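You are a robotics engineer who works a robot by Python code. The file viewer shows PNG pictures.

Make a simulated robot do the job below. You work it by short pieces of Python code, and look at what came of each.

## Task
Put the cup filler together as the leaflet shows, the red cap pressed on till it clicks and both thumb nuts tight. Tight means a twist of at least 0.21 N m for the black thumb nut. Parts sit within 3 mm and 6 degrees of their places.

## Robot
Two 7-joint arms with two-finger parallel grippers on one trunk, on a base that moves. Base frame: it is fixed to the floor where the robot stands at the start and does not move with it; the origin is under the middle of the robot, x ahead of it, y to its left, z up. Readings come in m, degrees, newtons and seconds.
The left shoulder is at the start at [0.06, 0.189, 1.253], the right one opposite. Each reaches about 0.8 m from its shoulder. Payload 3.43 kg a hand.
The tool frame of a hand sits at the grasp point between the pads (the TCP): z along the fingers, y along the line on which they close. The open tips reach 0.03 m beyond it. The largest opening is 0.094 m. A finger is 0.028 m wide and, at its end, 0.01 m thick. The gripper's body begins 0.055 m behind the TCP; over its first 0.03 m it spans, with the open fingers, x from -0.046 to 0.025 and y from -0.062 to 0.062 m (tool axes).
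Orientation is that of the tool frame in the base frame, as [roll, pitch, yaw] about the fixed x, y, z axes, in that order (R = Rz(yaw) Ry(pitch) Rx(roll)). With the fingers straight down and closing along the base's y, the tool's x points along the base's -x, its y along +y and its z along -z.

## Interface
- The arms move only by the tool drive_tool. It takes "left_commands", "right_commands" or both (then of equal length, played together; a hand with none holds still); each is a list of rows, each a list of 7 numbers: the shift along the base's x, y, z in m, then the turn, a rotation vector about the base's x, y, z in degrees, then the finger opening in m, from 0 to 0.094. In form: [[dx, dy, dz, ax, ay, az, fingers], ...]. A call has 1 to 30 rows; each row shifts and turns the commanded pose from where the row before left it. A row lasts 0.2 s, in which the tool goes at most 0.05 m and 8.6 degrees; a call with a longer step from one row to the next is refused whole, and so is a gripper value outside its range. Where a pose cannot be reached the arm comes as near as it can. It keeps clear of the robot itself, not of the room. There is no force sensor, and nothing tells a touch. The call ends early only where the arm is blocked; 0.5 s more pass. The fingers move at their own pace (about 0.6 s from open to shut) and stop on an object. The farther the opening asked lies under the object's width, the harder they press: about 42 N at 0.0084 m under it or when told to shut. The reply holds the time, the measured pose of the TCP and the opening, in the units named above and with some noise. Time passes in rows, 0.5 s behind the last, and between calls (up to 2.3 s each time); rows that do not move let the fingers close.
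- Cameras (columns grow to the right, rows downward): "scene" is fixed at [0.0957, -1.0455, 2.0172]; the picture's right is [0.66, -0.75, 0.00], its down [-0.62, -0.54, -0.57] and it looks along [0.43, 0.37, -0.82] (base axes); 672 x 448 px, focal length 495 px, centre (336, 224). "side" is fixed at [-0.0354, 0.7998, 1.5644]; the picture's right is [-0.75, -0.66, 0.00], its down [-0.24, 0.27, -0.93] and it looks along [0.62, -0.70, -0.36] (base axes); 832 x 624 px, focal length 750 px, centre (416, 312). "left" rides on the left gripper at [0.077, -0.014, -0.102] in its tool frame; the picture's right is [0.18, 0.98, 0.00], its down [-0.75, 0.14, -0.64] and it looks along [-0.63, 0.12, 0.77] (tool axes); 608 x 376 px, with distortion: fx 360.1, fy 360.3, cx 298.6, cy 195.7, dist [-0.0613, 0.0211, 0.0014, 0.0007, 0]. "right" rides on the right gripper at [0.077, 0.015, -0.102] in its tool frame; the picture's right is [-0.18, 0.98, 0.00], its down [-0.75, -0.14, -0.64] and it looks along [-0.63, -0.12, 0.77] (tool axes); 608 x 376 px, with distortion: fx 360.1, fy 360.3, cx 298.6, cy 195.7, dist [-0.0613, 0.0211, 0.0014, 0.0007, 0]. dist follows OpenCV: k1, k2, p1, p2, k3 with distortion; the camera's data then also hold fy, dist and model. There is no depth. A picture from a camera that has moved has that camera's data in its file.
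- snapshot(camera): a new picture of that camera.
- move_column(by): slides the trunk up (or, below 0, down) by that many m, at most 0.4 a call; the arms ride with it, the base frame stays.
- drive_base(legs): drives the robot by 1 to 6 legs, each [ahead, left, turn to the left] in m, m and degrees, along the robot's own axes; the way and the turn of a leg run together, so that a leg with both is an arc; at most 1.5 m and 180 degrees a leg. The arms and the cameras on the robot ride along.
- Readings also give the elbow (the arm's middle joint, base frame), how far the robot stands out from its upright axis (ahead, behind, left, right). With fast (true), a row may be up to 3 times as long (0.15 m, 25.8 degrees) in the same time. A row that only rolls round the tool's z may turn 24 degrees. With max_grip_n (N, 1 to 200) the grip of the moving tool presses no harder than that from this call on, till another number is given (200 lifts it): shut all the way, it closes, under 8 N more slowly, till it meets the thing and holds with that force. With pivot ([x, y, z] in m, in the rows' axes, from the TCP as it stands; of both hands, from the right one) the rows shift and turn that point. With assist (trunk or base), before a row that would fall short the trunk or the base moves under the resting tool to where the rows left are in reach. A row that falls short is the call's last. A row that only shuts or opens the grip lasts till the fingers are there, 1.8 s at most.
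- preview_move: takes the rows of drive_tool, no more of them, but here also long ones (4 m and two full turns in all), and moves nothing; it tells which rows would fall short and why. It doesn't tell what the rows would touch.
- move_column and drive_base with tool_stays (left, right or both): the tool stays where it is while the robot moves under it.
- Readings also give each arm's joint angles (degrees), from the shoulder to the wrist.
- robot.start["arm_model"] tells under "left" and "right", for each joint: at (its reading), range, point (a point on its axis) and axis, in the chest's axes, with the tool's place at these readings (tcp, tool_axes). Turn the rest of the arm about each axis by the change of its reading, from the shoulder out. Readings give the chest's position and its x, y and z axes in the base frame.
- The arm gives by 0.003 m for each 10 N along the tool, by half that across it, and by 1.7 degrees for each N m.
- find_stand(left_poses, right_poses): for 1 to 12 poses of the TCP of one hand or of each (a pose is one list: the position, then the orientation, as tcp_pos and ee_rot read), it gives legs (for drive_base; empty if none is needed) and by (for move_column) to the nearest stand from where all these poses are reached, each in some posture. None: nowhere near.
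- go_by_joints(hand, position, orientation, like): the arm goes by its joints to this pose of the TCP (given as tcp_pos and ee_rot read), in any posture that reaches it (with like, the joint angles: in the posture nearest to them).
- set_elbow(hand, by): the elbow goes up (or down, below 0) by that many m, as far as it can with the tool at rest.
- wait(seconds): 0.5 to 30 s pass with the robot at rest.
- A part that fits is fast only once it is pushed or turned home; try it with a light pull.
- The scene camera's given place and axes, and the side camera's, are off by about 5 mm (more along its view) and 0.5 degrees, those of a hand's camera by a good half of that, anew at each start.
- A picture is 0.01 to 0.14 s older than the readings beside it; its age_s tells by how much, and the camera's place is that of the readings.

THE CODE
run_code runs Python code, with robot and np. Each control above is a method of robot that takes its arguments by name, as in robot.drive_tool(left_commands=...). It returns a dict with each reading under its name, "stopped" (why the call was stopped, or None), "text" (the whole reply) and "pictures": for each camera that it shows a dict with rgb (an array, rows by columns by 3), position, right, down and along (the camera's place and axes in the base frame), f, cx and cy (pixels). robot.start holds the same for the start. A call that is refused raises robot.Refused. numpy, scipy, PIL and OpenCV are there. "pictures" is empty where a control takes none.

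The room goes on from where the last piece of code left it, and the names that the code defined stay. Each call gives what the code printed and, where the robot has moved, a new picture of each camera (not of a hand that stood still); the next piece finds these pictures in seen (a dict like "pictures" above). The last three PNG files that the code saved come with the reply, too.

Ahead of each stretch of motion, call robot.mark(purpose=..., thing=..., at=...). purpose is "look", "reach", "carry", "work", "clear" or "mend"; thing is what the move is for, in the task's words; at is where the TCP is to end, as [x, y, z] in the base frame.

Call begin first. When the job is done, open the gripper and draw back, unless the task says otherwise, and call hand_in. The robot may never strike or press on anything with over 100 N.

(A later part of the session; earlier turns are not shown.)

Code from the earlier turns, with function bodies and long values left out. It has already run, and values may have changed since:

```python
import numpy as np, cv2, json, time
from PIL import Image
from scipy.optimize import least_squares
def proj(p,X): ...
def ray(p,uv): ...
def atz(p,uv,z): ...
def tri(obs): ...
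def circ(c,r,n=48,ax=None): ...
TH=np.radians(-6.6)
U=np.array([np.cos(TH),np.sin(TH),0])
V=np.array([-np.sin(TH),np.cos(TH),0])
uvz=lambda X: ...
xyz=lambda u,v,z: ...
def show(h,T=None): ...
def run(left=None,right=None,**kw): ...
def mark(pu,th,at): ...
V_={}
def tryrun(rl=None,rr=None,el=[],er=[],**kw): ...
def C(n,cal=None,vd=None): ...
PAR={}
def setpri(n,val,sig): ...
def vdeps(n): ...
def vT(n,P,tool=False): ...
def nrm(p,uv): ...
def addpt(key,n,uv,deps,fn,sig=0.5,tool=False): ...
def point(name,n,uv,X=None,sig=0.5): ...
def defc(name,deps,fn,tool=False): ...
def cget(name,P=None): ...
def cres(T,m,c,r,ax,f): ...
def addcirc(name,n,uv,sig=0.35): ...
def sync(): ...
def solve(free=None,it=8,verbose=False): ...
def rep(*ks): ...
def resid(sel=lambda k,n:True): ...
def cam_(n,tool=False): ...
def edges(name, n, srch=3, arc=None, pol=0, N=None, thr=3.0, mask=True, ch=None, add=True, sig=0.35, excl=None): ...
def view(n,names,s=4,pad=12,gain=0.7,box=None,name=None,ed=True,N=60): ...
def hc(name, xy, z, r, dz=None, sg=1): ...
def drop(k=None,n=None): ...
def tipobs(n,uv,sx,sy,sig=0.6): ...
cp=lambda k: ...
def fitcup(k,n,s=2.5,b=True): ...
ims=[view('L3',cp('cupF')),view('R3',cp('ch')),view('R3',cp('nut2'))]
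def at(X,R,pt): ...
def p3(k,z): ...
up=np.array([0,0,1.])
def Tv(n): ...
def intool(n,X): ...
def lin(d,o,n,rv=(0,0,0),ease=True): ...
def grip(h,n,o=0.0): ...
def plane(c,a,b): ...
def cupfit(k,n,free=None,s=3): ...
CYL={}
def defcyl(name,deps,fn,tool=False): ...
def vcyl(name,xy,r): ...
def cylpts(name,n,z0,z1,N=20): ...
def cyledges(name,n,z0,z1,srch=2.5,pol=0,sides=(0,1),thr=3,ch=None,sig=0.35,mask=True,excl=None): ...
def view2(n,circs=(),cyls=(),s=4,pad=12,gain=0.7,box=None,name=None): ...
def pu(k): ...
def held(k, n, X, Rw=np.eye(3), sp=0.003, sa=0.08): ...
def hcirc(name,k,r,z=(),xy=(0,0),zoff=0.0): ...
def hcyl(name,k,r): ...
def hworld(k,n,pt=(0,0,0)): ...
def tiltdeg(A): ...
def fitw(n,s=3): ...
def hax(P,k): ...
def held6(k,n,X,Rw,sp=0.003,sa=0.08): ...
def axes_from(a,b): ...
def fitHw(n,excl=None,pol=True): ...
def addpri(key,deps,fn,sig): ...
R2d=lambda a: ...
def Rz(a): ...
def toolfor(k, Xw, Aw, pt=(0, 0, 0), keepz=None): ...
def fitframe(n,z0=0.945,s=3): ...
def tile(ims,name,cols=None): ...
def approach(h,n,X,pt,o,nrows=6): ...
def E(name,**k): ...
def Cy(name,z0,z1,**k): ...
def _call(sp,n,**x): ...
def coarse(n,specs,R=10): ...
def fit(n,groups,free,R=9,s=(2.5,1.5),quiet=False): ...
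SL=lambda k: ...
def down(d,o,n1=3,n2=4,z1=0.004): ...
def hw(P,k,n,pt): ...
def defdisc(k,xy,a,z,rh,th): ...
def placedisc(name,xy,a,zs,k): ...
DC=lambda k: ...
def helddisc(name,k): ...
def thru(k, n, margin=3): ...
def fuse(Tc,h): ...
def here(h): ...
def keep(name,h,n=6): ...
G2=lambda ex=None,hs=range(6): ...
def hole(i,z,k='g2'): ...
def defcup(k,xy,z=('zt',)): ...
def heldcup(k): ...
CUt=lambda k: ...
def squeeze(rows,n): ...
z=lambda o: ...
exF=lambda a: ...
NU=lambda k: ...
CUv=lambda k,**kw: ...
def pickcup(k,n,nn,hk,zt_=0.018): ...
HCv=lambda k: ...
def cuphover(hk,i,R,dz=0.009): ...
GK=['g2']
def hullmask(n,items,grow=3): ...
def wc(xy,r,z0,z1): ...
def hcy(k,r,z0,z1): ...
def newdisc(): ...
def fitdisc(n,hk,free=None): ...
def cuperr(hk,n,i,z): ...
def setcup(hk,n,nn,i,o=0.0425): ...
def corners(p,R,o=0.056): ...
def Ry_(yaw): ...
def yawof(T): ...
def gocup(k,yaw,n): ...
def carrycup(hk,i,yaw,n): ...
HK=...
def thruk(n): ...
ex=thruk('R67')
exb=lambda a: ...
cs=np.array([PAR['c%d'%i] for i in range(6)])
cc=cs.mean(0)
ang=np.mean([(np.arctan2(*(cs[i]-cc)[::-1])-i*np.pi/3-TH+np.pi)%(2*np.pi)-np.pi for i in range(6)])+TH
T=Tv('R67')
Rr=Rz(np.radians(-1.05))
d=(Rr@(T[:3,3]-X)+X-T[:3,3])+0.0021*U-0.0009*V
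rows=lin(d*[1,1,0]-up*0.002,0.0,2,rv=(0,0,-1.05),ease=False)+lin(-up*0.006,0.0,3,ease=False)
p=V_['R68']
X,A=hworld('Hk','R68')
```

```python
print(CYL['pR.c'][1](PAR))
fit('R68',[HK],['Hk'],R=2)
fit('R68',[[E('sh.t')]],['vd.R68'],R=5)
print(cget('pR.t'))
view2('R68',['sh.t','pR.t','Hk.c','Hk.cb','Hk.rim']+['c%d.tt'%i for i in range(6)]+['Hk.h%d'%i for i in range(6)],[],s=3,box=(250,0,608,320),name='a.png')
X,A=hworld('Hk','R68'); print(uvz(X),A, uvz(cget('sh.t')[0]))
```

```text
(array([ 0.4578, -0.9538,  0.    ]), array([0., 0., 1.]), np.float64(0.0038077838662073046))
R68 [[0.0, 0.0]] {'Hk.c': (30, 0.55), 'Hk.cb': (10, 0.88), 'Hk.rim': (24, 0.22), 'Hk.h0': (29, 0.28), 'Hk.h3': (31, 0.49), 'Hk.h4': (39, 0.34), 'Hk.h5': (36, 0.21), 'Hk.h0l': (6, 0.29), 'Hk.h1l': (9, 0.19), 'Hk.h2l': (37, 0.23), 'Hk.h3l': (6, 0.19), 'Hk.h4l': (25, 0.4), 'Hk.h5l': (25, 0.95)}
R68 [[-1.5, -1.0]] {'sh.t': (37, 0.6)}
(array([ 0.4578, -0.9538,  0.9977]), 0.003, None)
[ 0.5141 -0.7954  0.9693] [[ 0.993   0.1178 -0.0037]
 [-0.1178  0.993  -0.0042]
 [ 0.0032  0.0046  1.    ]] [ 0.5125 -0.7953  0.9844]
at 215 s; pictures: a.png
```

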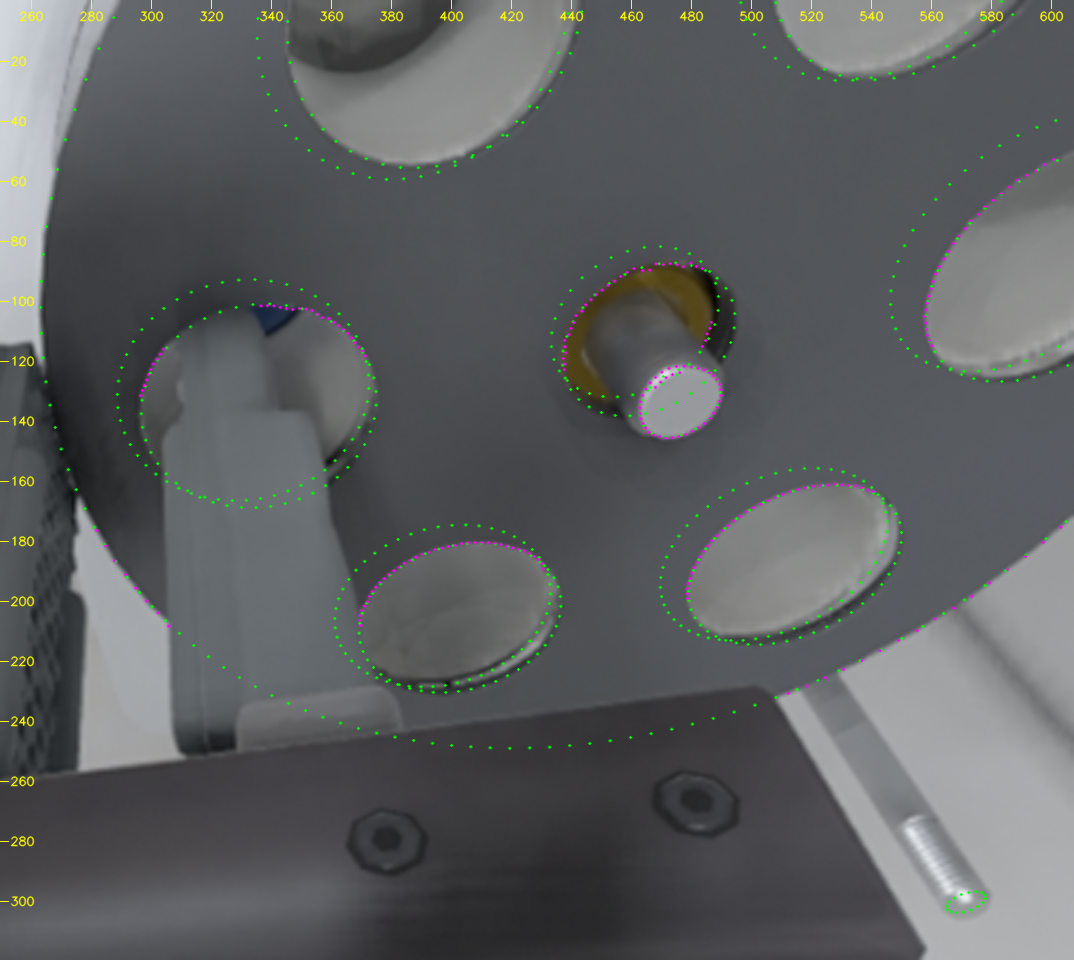

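```python
drop('Hk.h5l','R68');drop('Hk.cb','R68');drop('Hk.c','R68')
setpri('vd.R68',np.zeros(6),[1.5e-3]*3+[1.5e-3]*3)
fit('R68',[[E('sh.t')],[Cy('pR.c',0.945,0.978)]],['vd.R68'],R=3)
print([k for k in C if k.startswith('b2')] if isinstance(C,dict) else None)
X,A=hworld('Hk','R68'); print(uvz(X),A, PAR['vd.R68'])
view2('R68',['sh.t','pR.t','Hk.c','Hk.cb'],['pR.c'] if False else [],s=8,box=(420,70,520,160),name='a.png')
```

```text
R68 [[-0.5, -0.5], [0.0, 0.0]] {'sh.t': (37, 0.55), 'pR.c': (52, 0.06)}
None
[ 0.5145 -0.7959  0.9686] [[ 0.993   0.1179 -0.0036]
 [-0.1179  0.993  -0.0042]
 [ 0.0031  0.0046  1.    ]] [-0.0008  0.0009  0.0007  0.0001  0.0001  0.0002]
at 215 s; pictures: a.png
```

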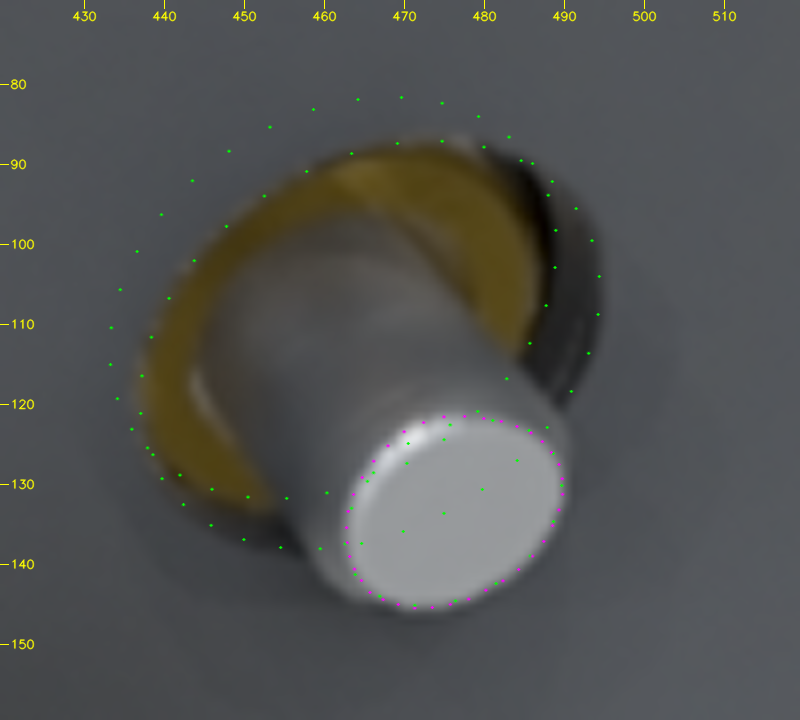

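```python
def g8(n): return cv2.cvtColor(np.clip(V_[n]['rgb'],0,255).astype(np.uint8),cv2.COLOR_RGB2GRAY)
def trk(a,b,pts,guess=None,win=15):
    pa=np.array(pts,np.float32).reshape(-1,1,2); pb=pa.copy() if guess is None else np.array(guess,np.float32).reshape(-1,1,2)
    q,st,er=cv2.calcOpticalFlowPyrLK(g8(a),g8(b),pa,pb,winSize=(win,win),maxLevel=0,flags=cv2.OPTFLOW_USE_INITIAL_FLOW,criteria=(3,100,0.001))
    return q.reshape(-1,2),er.ravel()
pa=[(476.4,122),(563,283),(552,264),(110,67),(156,99),(120,160)];pg=[(476.4,134),(571,298),(558,276),(110,71),(157,103),(121,165)]
q,er=trk('R67','R68',pa[:1],pg[:1],35);q2,er2=trk('R67','R68',pa[1:],pg[1:],17);q=np.vstack([q,q2]);print(q,er,er2)
c0=cam_('R67')
def onvert(c,uv,xy):
    o=np.array(c['position']);d=np.ravel(ray(c,uv))[:3] if np.size(ray(c,uv))==3 else np.ravel(ray(c,uv)[1]);t=((np.asarray(xy)-o[:2])@d[:2])/(d[:2]@d[:2]);return o+t*d
Xs=[atz(c0,pa[0],cget('sh.t')[0][2]),onvert(c0,pa[1],PAR['pR'][:2]),onvert(c0,pa[2],PAR['pR'][:2]),atz(c0,pa[3],0),atz(c0,pa[4],0.05),atz(c0,pa[5],0.28)]
print([np.round(uvz(x),4) for x in Xs])
def res(x):
    PAR['vd.R68']=x;c=cam_('R68');return np.r_[np.ravel([np.ravel(proj(c,np.array([X])))-qq for X,qq in zip(Xs,q)])/0.2,x/np.array([3e-3]*6)]
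s=least_squares(res,np.zeros(6));print(s.x,np.round(res(s.x)*0.2,2))
X,A=hworld('Hk','R68');X0,_=hworld('Hk','R67'); print(uvz(X),uvz(X0),np.degrees(np.arctan2(A[1,0],A[0,0])),A[:,2])
```

```text
[[475.6891 133.7226]
 [569.7351 296.1685]
 [557.8356 275.7296]
 [110.0042  71.7336]
 [157.3722 102.7985]
 [121.7921 164.9883]] [8.3122] [7.1213 8.4462 4.3801 1.981  3.8579]
[array([ 0.5123, -0.7951,  0.9844]), array([ 0.5648, -0.8946,  0.9953]), array([ 0.5654, -0.8942,  0.983 ]), array([-0.195 , -0.9937,  0.    ]), array([-0.0733, -1.1064,  0.05  ]), array([-0.1372, -1.1703,  0.28  ])]
[ 0.      0.0004 -0.0005  0.0026  0.001   0.    ] [-0.1   0.1   0.02 -0.08  0.16 -0.04  0.54 -0.01 -0.5   0.12 -0.2  -0.16  0.    0.03 -0.03  0.17  0.06  0.  ]
[ 0.514  -0.795   0.9696] [ 0.5102 -0.7942  0.9786] -6.763258186669391 [-0.0013 -0.0054  1.    ]
at 215 s; pictures: none, as the robot has not moved
```

```python
setpri('vd.R68',PAR['vd.R68'].copy(),[3e-4]*3+[5e-4]*3)
rows=lin(-0.0013*U-up*0.0005,0.0,1,ease=False)+lin(-up*0.0025,0.0,2,ease=False)
tryrun(None,rows,max_grip_n=40)
keep('R69','right')
def relpose(a,b,pa,Xs,pg=None,wins=None):
    q=np.vstack([trk(a,b,[p],None if pg is None else [g],w)[0] for p,g,w in zip(pa,pg or pa,wins or [17]*len(pa))])
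    def res(x):
        PAR['vd.'+b]=x;c=cam_(b);return np.r_[np.ravel([np.ravel(proj(c,np.array([X])))-qq for X,qq in zip(Xs,q)])/0.2,x/np.array([3e-3]*6)]
    s=least_squares(res,np.zeros(6));print(b,np.round(s.x*1e3,1),np.round(res(s.x)[:-6]*0.2,2));setpri('vd.'+b,s.x.copy(),[3e-4]*3+[5e-4]*3);PAR['vd.'+b]=s.x.copy();return q
c1=cam_('R68');c2=cam_('R69')
pa1=[tuple(x) for x in q]
pg=[tuple(np.array(p)+np.ravel(proj(c2,np.array([X])))-np.ravel(proj(c1,np.array([X])))) for p,X in zip(pa1,Xs)]
q69=relpose('R68','R69',pa1,Xs,pg,[35]+[17]*5)
fit('R69',[HK[2:11]],['Hk'],R=2)
X,A=hworld('Hk','R69');print(uvz(X),np.degrees(np.arctan2(A[1,0],A[0,0])),A[:,2],PAR['Hk'])
p=V_['R69']; Image.fromarray(cv2.resize(p['rgb'].astype(np.uint8)[:320,230:],None,fx=4,fy=4,interpolation=cv2.INTER_CUBIC)).save('a.png')
```

```text
right uvz [ 0.4426 -0.7944  0.9915] rot [  0.24   0.31 -91.54] open 0.0182 q [64.5, 10.4, 32.7, 102.1, 0.8, 35.0, 25.5] chest [0.2054, -0.316, 1.1509]
R69 [-0.   0.  -0.3  2.8  3.1  1.8] [-0.08  0.07 -0.08 -0.2   0.24  0.13  0.44 -0.05 -0.55  0.15 -0.05 -0.17]
R69 [[0.0, 0.0]] {'Hk.rim': (24, 0.18), 'Hk.h0': (29, 0.28), 'Hk.h3': (31, 0.51), 'Hk.h4': (40, 0.28), 'Hk.h5': (36, 0.23), 'Hk.h0l': (6, 1.22), 'Hk.h1l': (10, 0.26), 'Hk.h2l': (37, 0.19), 'Hk.h3l': (8, 1.47)}
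[ 0.5131 -0.795   0.9672] -6.776998401684563 [-0.0015 -0.0071  1.    ] [0.0012 0.0704 0.0248 0.0001 0.0007 0.0229]
at 216 s; pictures: scene, side, a.png
```

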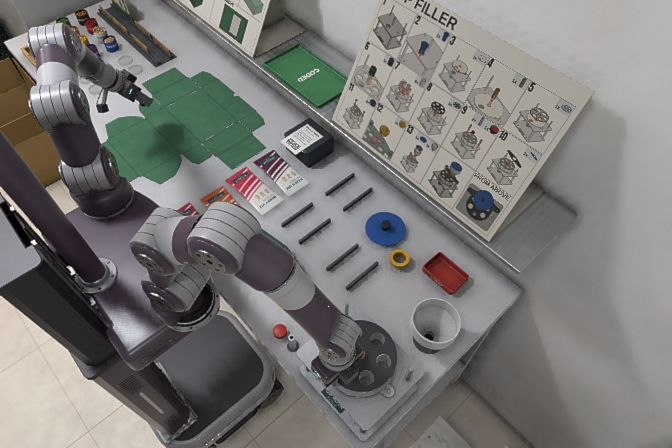

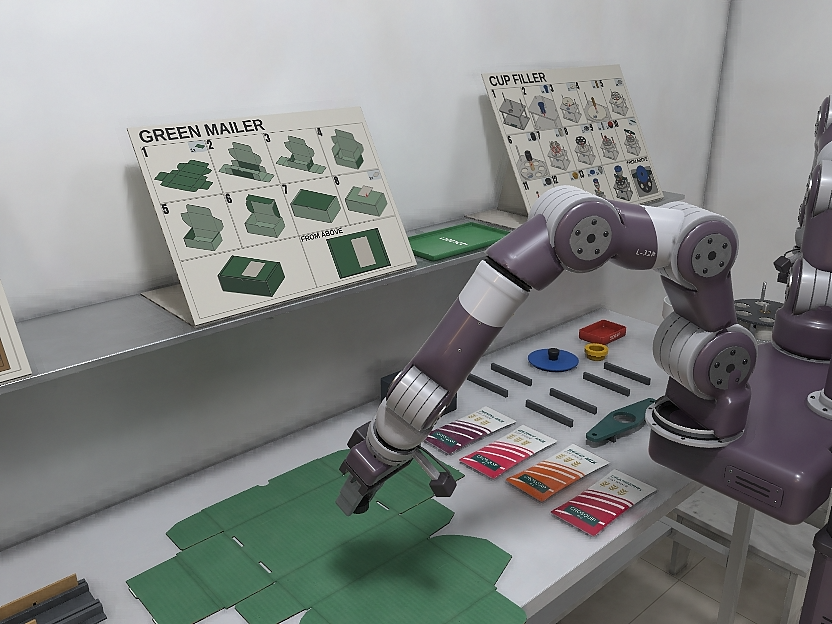

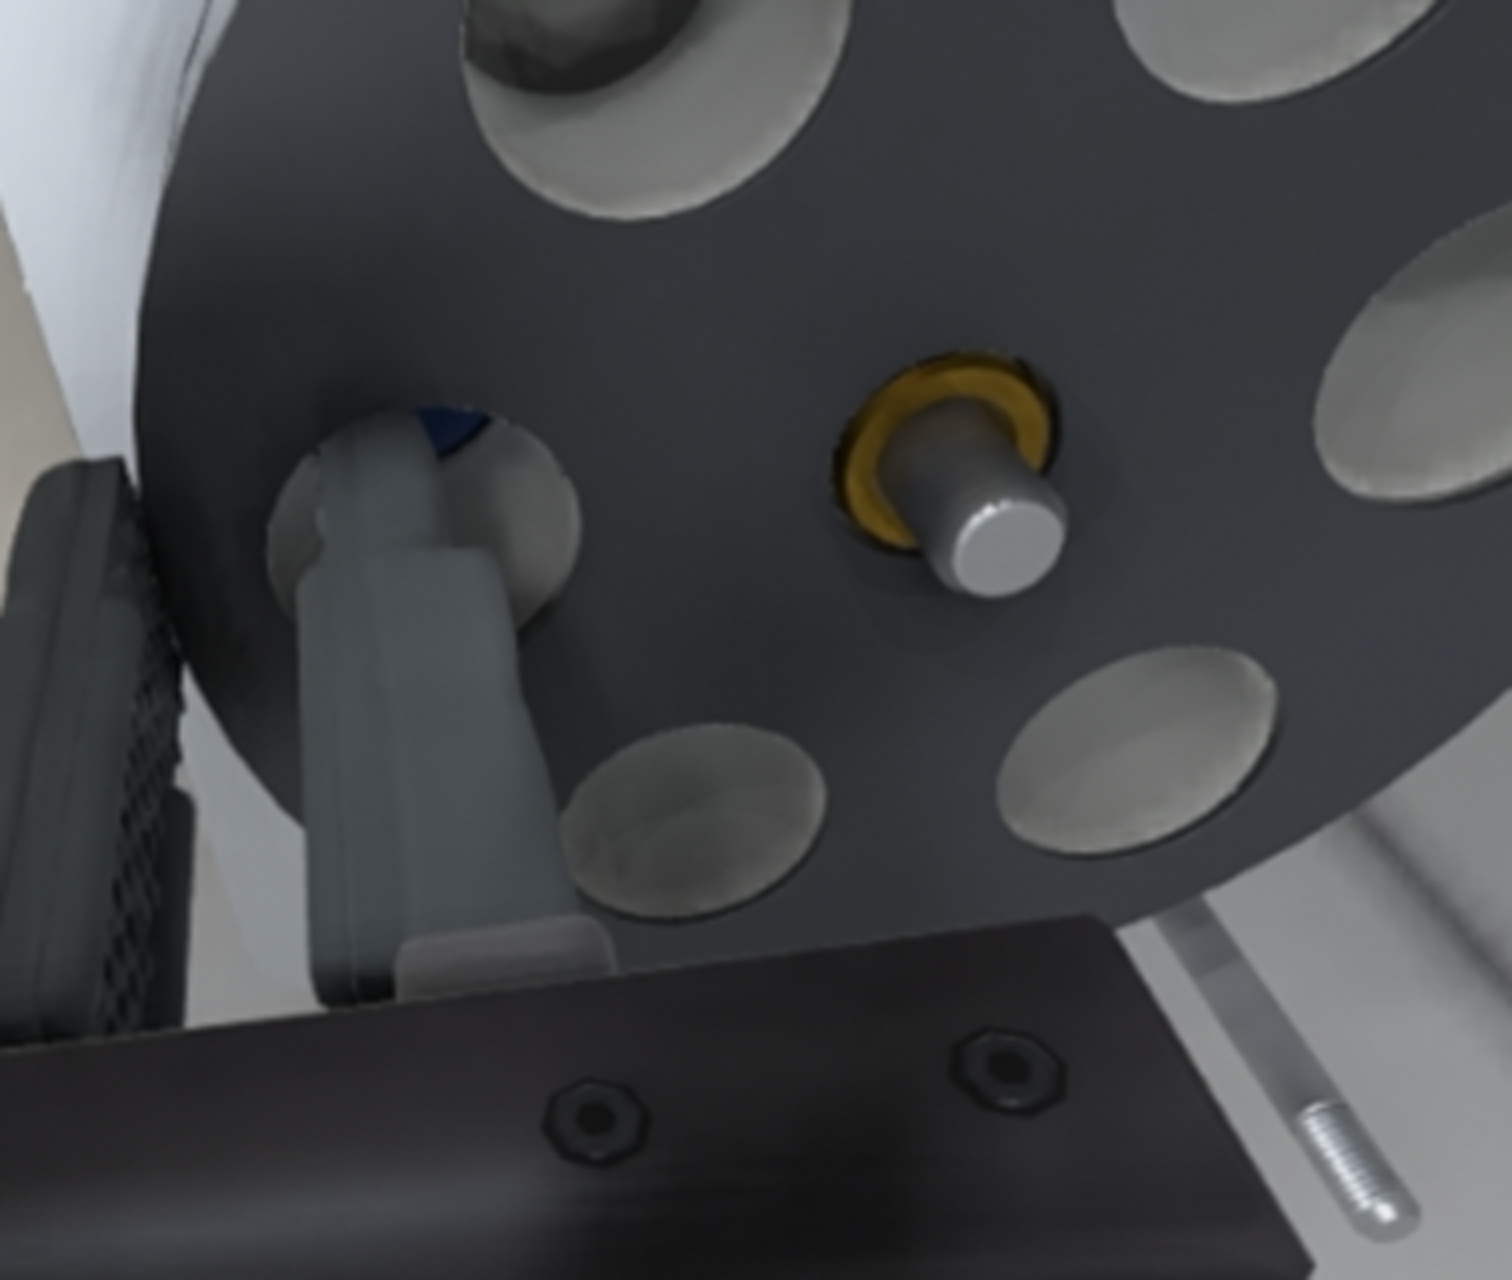

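```python
mark('clear','black disc',Tv('R69')[:3,3]+up*0.04)
r=run(right=[z(0.0245)]);show('right')
keep('R70','right')
c1=cam_('R69');c2=cam_('R70')
pa1=[tuple(x) for x in q69]
q70=relpose('R69','R70',pa1,Xs,pa1,[35]+[17]*5)
p=V_['R70']; Image.fromarray(cv2.resize(p['rgb'].astype(np.uint8)[:320,230:],None,fx=4,fy=4,interpolation=cv2.INTER_CUBIC)).save('a.png')
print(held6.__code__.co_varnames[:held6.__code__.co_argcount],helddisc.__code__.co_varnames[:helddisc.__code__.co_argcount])
```

```text
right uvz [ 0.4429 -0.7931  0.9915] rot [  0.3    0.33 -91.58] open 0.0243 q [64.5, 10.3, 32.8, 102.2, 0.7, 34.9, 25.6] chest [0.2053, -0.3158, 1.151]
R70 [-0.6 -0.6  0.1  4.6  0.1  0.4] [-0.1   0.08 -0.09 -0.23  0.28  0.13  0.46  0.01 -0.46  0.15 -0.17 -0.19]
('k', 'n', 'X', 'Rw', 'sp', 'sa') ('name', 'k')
at 216 s; pictures: scene, right, side, a.png
```

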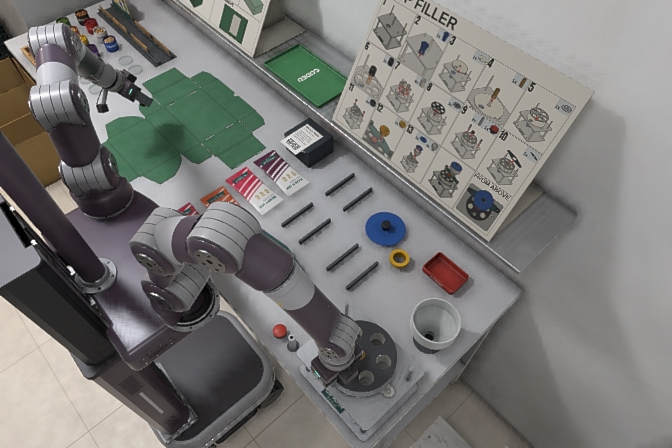

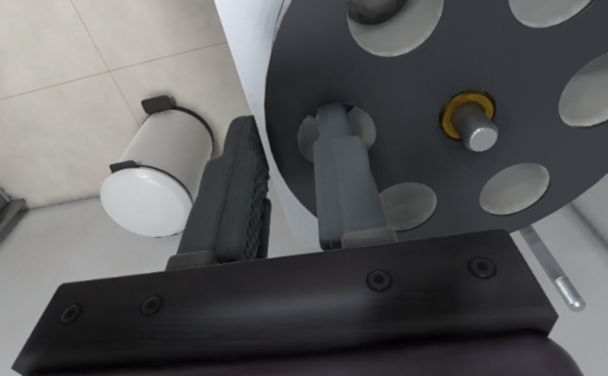

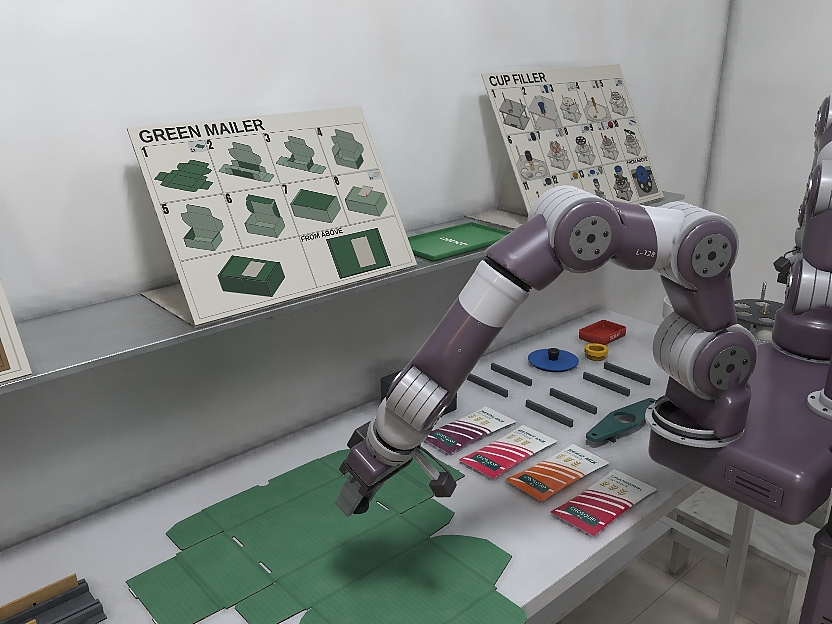

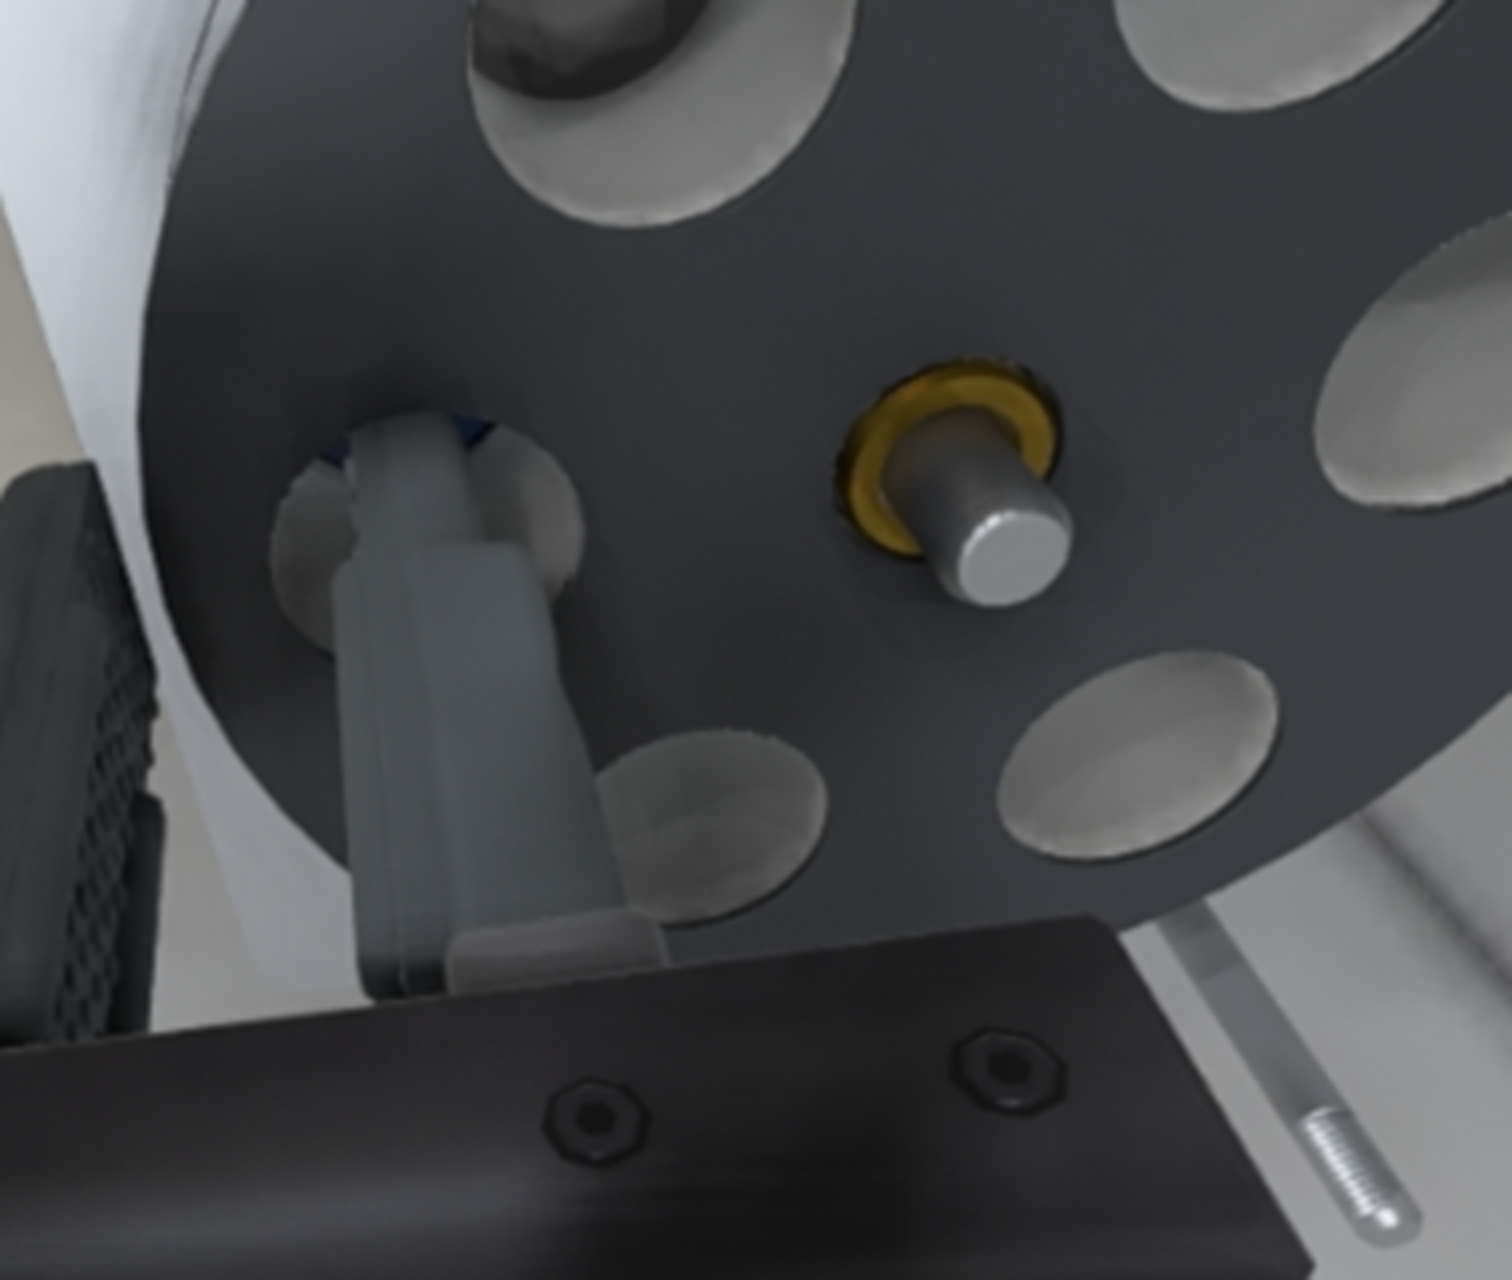

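```python
X,A=hworld('Hk','R69')
held6('Hk2','R70',X,A); helddisc('Hk2','k')
HK2=[(a,b.replace('Hk.','Hk2.'),c) for a,b,c in HK]
fit('R70',[[s for s in HK2 if s[1] in('Hk2.rim','Hk2.h0','Hk2.h4','Hk2.h5','Hk2.h2l','Hk2.h1l')]],['Hk2'],R=4)
X,A=hworld('Hk2','R70');print(uvz(X),np.degrees(np.arctan2(A[1,0],A[0,0])),A[:,2]);rep('Hk2')
ims=[]
for n in ['R20','R21','R35']:
    c=cam_(n);P=[np.ravel(proj(c,np.array([x]))) for x in (xyz(0.5126,-0.625,0.83),xyz(0.447,-0.625,0.83),xyz(0.442,-0.58,0.81))]
    print(n,uvz(Tv(n)[:3,3]),np.round(P))
    ims.append(cv2.resize(np.clip(V_[n]['rgb'],0,255).astype(np.uint8),None,fx=1.5,fy=1.5,interpolation=cv2.INTER_CUBIC))
tile(ims,'a.png',2)
print(list(V_.keys()))
```

```text
Traceback (most recent call last):
  File "code97", line 4, in <module>
    fit('R70',[[s for s in HK2 if s[1] in('Hk2.rim','Hk2.h0','Hk2.h4','Hk2.h5','Hk2.h2l','Hk2.h1l')]],['Hk2'],R=4)
    ~~~^^^^^^^^^^^^^^^^^^^^^^^^^^^^^^^^^^^^^^^^^^^^^^^^^^^^^^^^^^^^^^^^^^^^^^^^^^^^^^^^^^^^^^^^^^^^^^^^^^^^^^^^^^^
KeyError: 'Hk2.h1l'
at 216 s; pictures: none, as the robot has not moved
```

```python
fit('R70',[[s for s in HK2 if s[1] in('Hk2.rim','Hk2.h0','Hk2.h4','Hk2.h5')]],['Hk2'],R=4)
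X,A=hworld('Hk2','R70');print(uvz(X),np.degrees(np.arctan2(A[1,0],A[0,0])),A[:,2]);rep('Hk2')
ims=[]
for n in ['R20','R21','R35']:
    c=cam_(n);P=[np.ravel(proj(c,np.array([x]))) for x in (xyz(0.5126,-0.625,0.83),xyz(0.447,-0.625,0.83),xyz(0.442,-0.58,0.81))]
    print(n,uvz(Tv(n)[:3,3]),np.round(P))
    ims.append(cv2.resize(np.clip(V_[n]['rgb'],0,255).astype(np.uint8),None,fx=1.5,fy=1.5,interpolation=cv2.INTER_CUBIC))
tile(ims,'a.png',2)
print(list(V_.keys()))
```

```text
R70 [[-1.0, -0.5]] {'Hk2.rim': (27, 0.11), 'Hk2.h0': (30, 0.18), 'Hk2.h4': (29, 0.21), 'Hk2.h5': (36, 0.26)}
[ 0.5128 -0.7948  0.9666] -6.821625399075121 [ 0.0024 -0.0001  1.    ]
Hk2 [ 0.6  70.57 24.77 -7.5   3.02 -0.79] +- [0.14 0.17 0.15 4.11 4.67 4.73]
R20 [ 0.5796 -0.6247  0.8996] [[169. 120.]
 [ 62. 141.]
 [ 24.  52.]]
R21 [ 0.5833 -0.6241  0.8657] [[143. 158.]
 [ 23. 179.]
 [-25.  79.]]
R35 [ 0.5423 -0.5651  0.8774] [[262. 218.]
 [156. 232.]
 [125. 154.]]
['R0', 'L0', 'S0', 'D0', 'R1', 'L1', 'D1', 'R2', 'L2', 'R3', 'L3', 'R4', 'L4', 'D4', 'R5', 'R6', 'L5', 'R7', 'S1', 'L6', 'L7', 'L8', 'L9', 'R8', 'R9', 'R10', 'S2', 'R11', 'R12', 'R13', 'R14', 'R15', 'R16', 'R17', 'S3', 'R18', 'S4', 'R19', 'R20', 'S5', 'R21', 'R22', 'R23', 'R24', 'D5', 'R25', 'R26', 'R27', 'R28', 'S6', 'R29', 'R30', 'R31', 'R32', 'R33', 'R34', 'R35', 'R36', 'R37', 'R38', 'R39', 'R40', 'R41', 'L10', 'L11', 'R42', 'L12', 'L13', 'L14', 'R43', 'L15', 'L16', 'R44', 'R44g', 'L17', 'R45', 'R46', 'R46r', 'R47', 'R48', 'R48g', 'R49', 'R50', 'R50r', 'R51', 'R52', 'R52g', 'R53', 'R54', 'R54r', 'R55', 'R56', 'R56g', 'R57', 'R58', 'R58r', 'R59', 'R60', 'R61', 'R62', 'R63', 'R63r', 'R64', 'S7', 'D6', 'R65', 'R66', 'R67', 'R68', 'R69', 'R70']
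at 216 s; pictures: a.png
```

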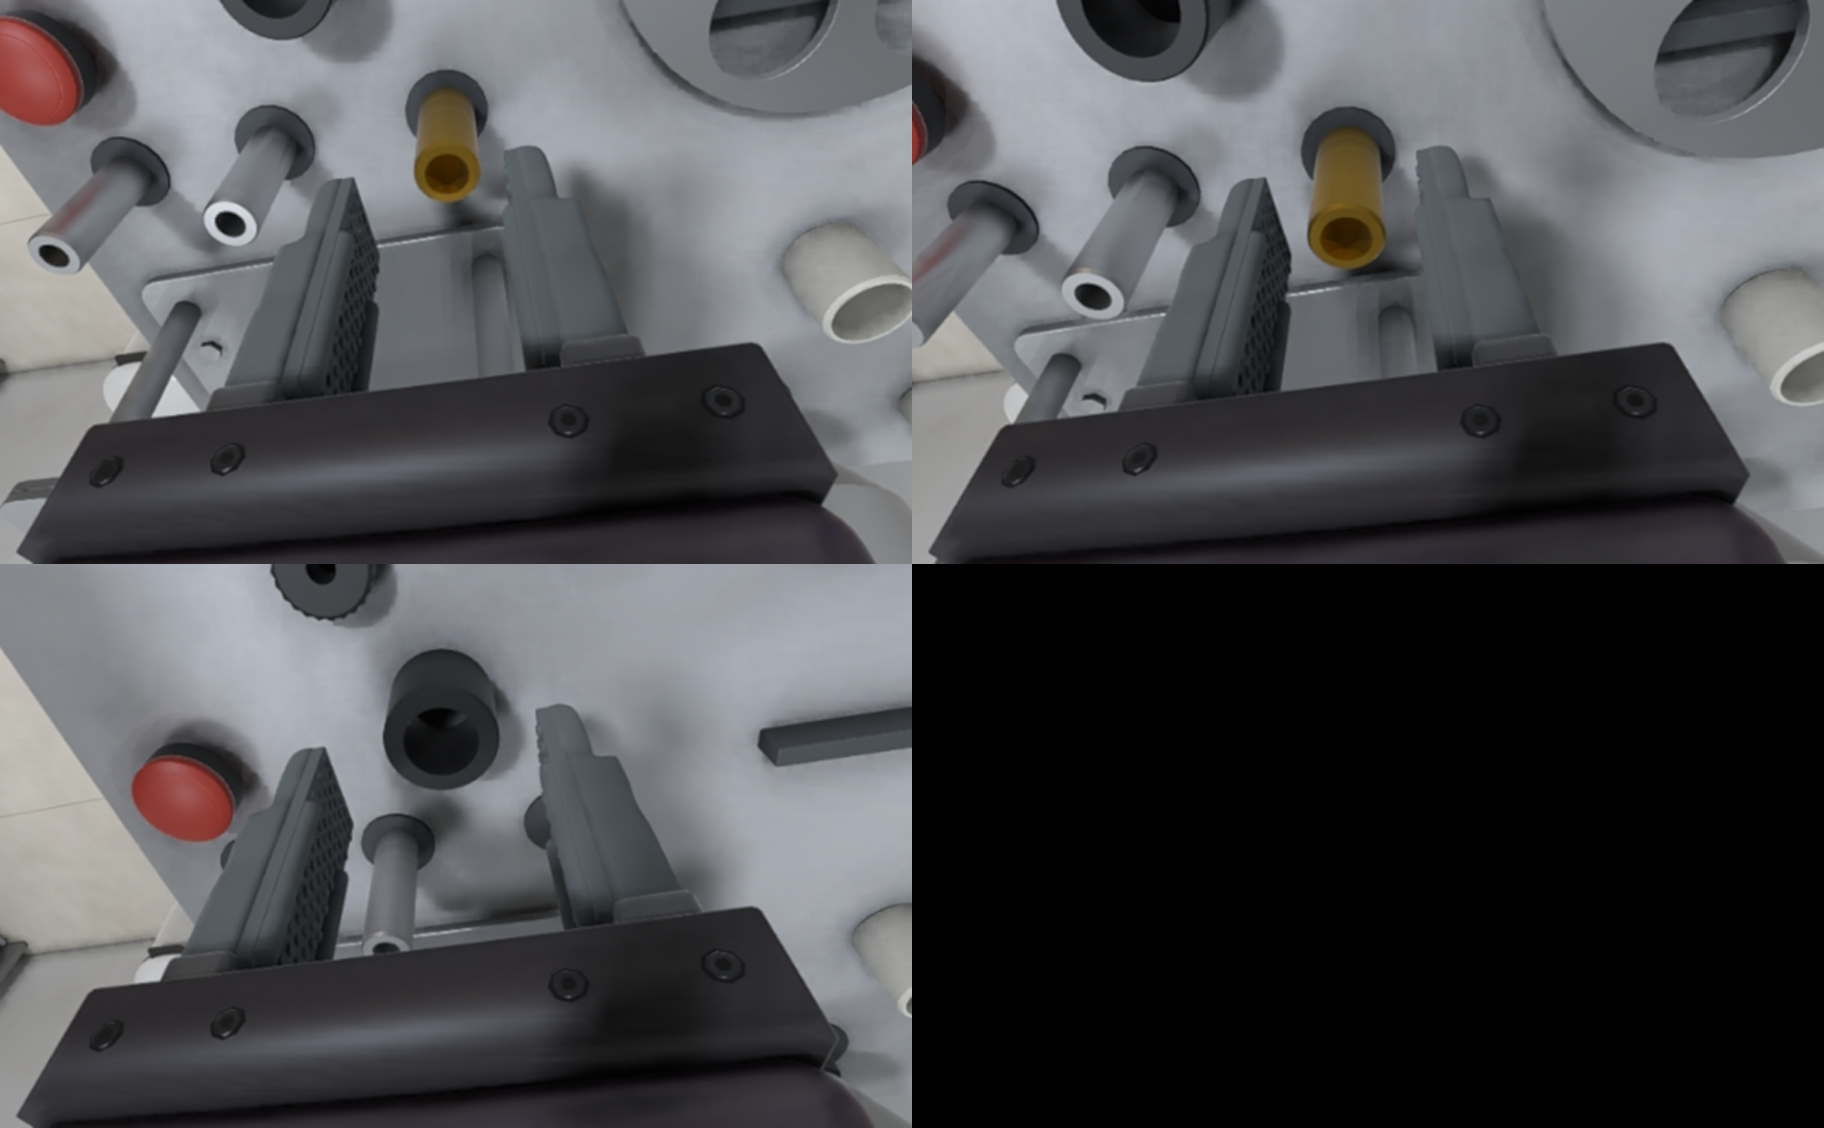

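```python
ob=lambda L:[(cam_(n),np.array(p,float)) for n,p in L]
try:
    for nm,L in [('sl1',[('R20',(230/1.5,222/1.5)),('R21',((1093-912)/1.5,296/1.5)),('R35',(387/1.5,(950-564)/1.5))]),('sl1foot',[('R20',(275/1.5,143/1.5)),('R21',((1154-912)/1.5,186/1.5)),('R35',(398/1.5,(840-564)/1.5))]),('cap',[('R20',(30/1.5,68/1.5)),('R35',(183/1.5,(797-564)/1.5))])]:
        t=tri(ob(L));print(nm,uvz(t[0]) if isinstance(t,tuple) else uvz(t),t)
except Exception as e: print(e)
# which views see the leaflet largest
Lf=xyz(0.95,-0.62,1.27)
for n,p in V_.items():
    try:
        c=cam_(n);d=Lf-np.array(c['position']);q=np.ravel(proj(c,np.array([Lf])))
        if d@np.array(c['along'])>0 and -50<q[0]<p['rgb'].shape[1]+50 and -50<q[1]<p['rgb'].shape[0]+50: print(n,np.round(q),round(np.linalg.norm(d),2))
    except Exception as e: pass
```

```text
sl1 [ 0.5135 -0.6241  0.8597] (array([ 0.4384, -0.679 ,  0.8597]), [[0.1, 0.4], [-0.4, 0.1], [0.4, -0.6]])
sl1foot [ 0.5124 -0.625   0.7986] (array([ 0.4372, -0.6797,  0.7986]), [[-0.1, -0.6], [0.4, 0.3], [-0.3, 0.3]])
cap [ 0.4457 -0.5762  0.8163] (array([ 0.3765, -0.6236,  0.8163]), [[-1.7, 1.7], [1.8, -1.8]])
S0 [456. 114.] 1.13
D0 [564. 157.] 1.8
D1 [564. 157.] 1.8
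D4 [564. 157.] 1.8
R7 [341. 382.] 0.79
S1 [456. 114.] 1.13
L9 [ 94. 341.] 0.8
R8 [582. 325.] 0.37
S2 [456. 114.] 1.13
S3 [456. 114.] 1.13
S4 [456. 114.] 1.13
S5 [456. 114.] 1.13
D5 [564. 157.] 1.8
S6 [456. 114.] 1.13
L10 [ 80. 399.] 0.82
S7 [456. 114.] 1.13
D6 [564. 157.] 1.8
at 216 s; pictures: none, as the robot has not moved
```

```python
p=V_['R8'];im=np.clip(p['rgb'],0,255).astype(np.uint8)
Image.fromarray(cv2.resize(im,None,fx=3,fy=3,interpolation=cv2.INTER_CUBIC)).save('a.png')
import os
print([f for f in os.listdir('.') if f.endswith('.png')])
im=np.clip(V_['R9']['rgb'],0,255).astype(np.uint8)
Image.fromarray(cv2.resize(im,None,fx=3,fy=3,interpolation=cv2.INTER_CUBIC)).save('b.png')
im=np.clip(V_['S7']['rgb'],0,255).astype(np.uint8)[20:240,320:600]
Image.fromarray(cv2.resize(im,None,fx=6,fy=6,interpolation=cv2.INTER_CUBIC)).save('c.png')
```

```text
['a.png', 'c.png', 'b.png']
at 216 s; pictures: a.png, b.png, c.png
```

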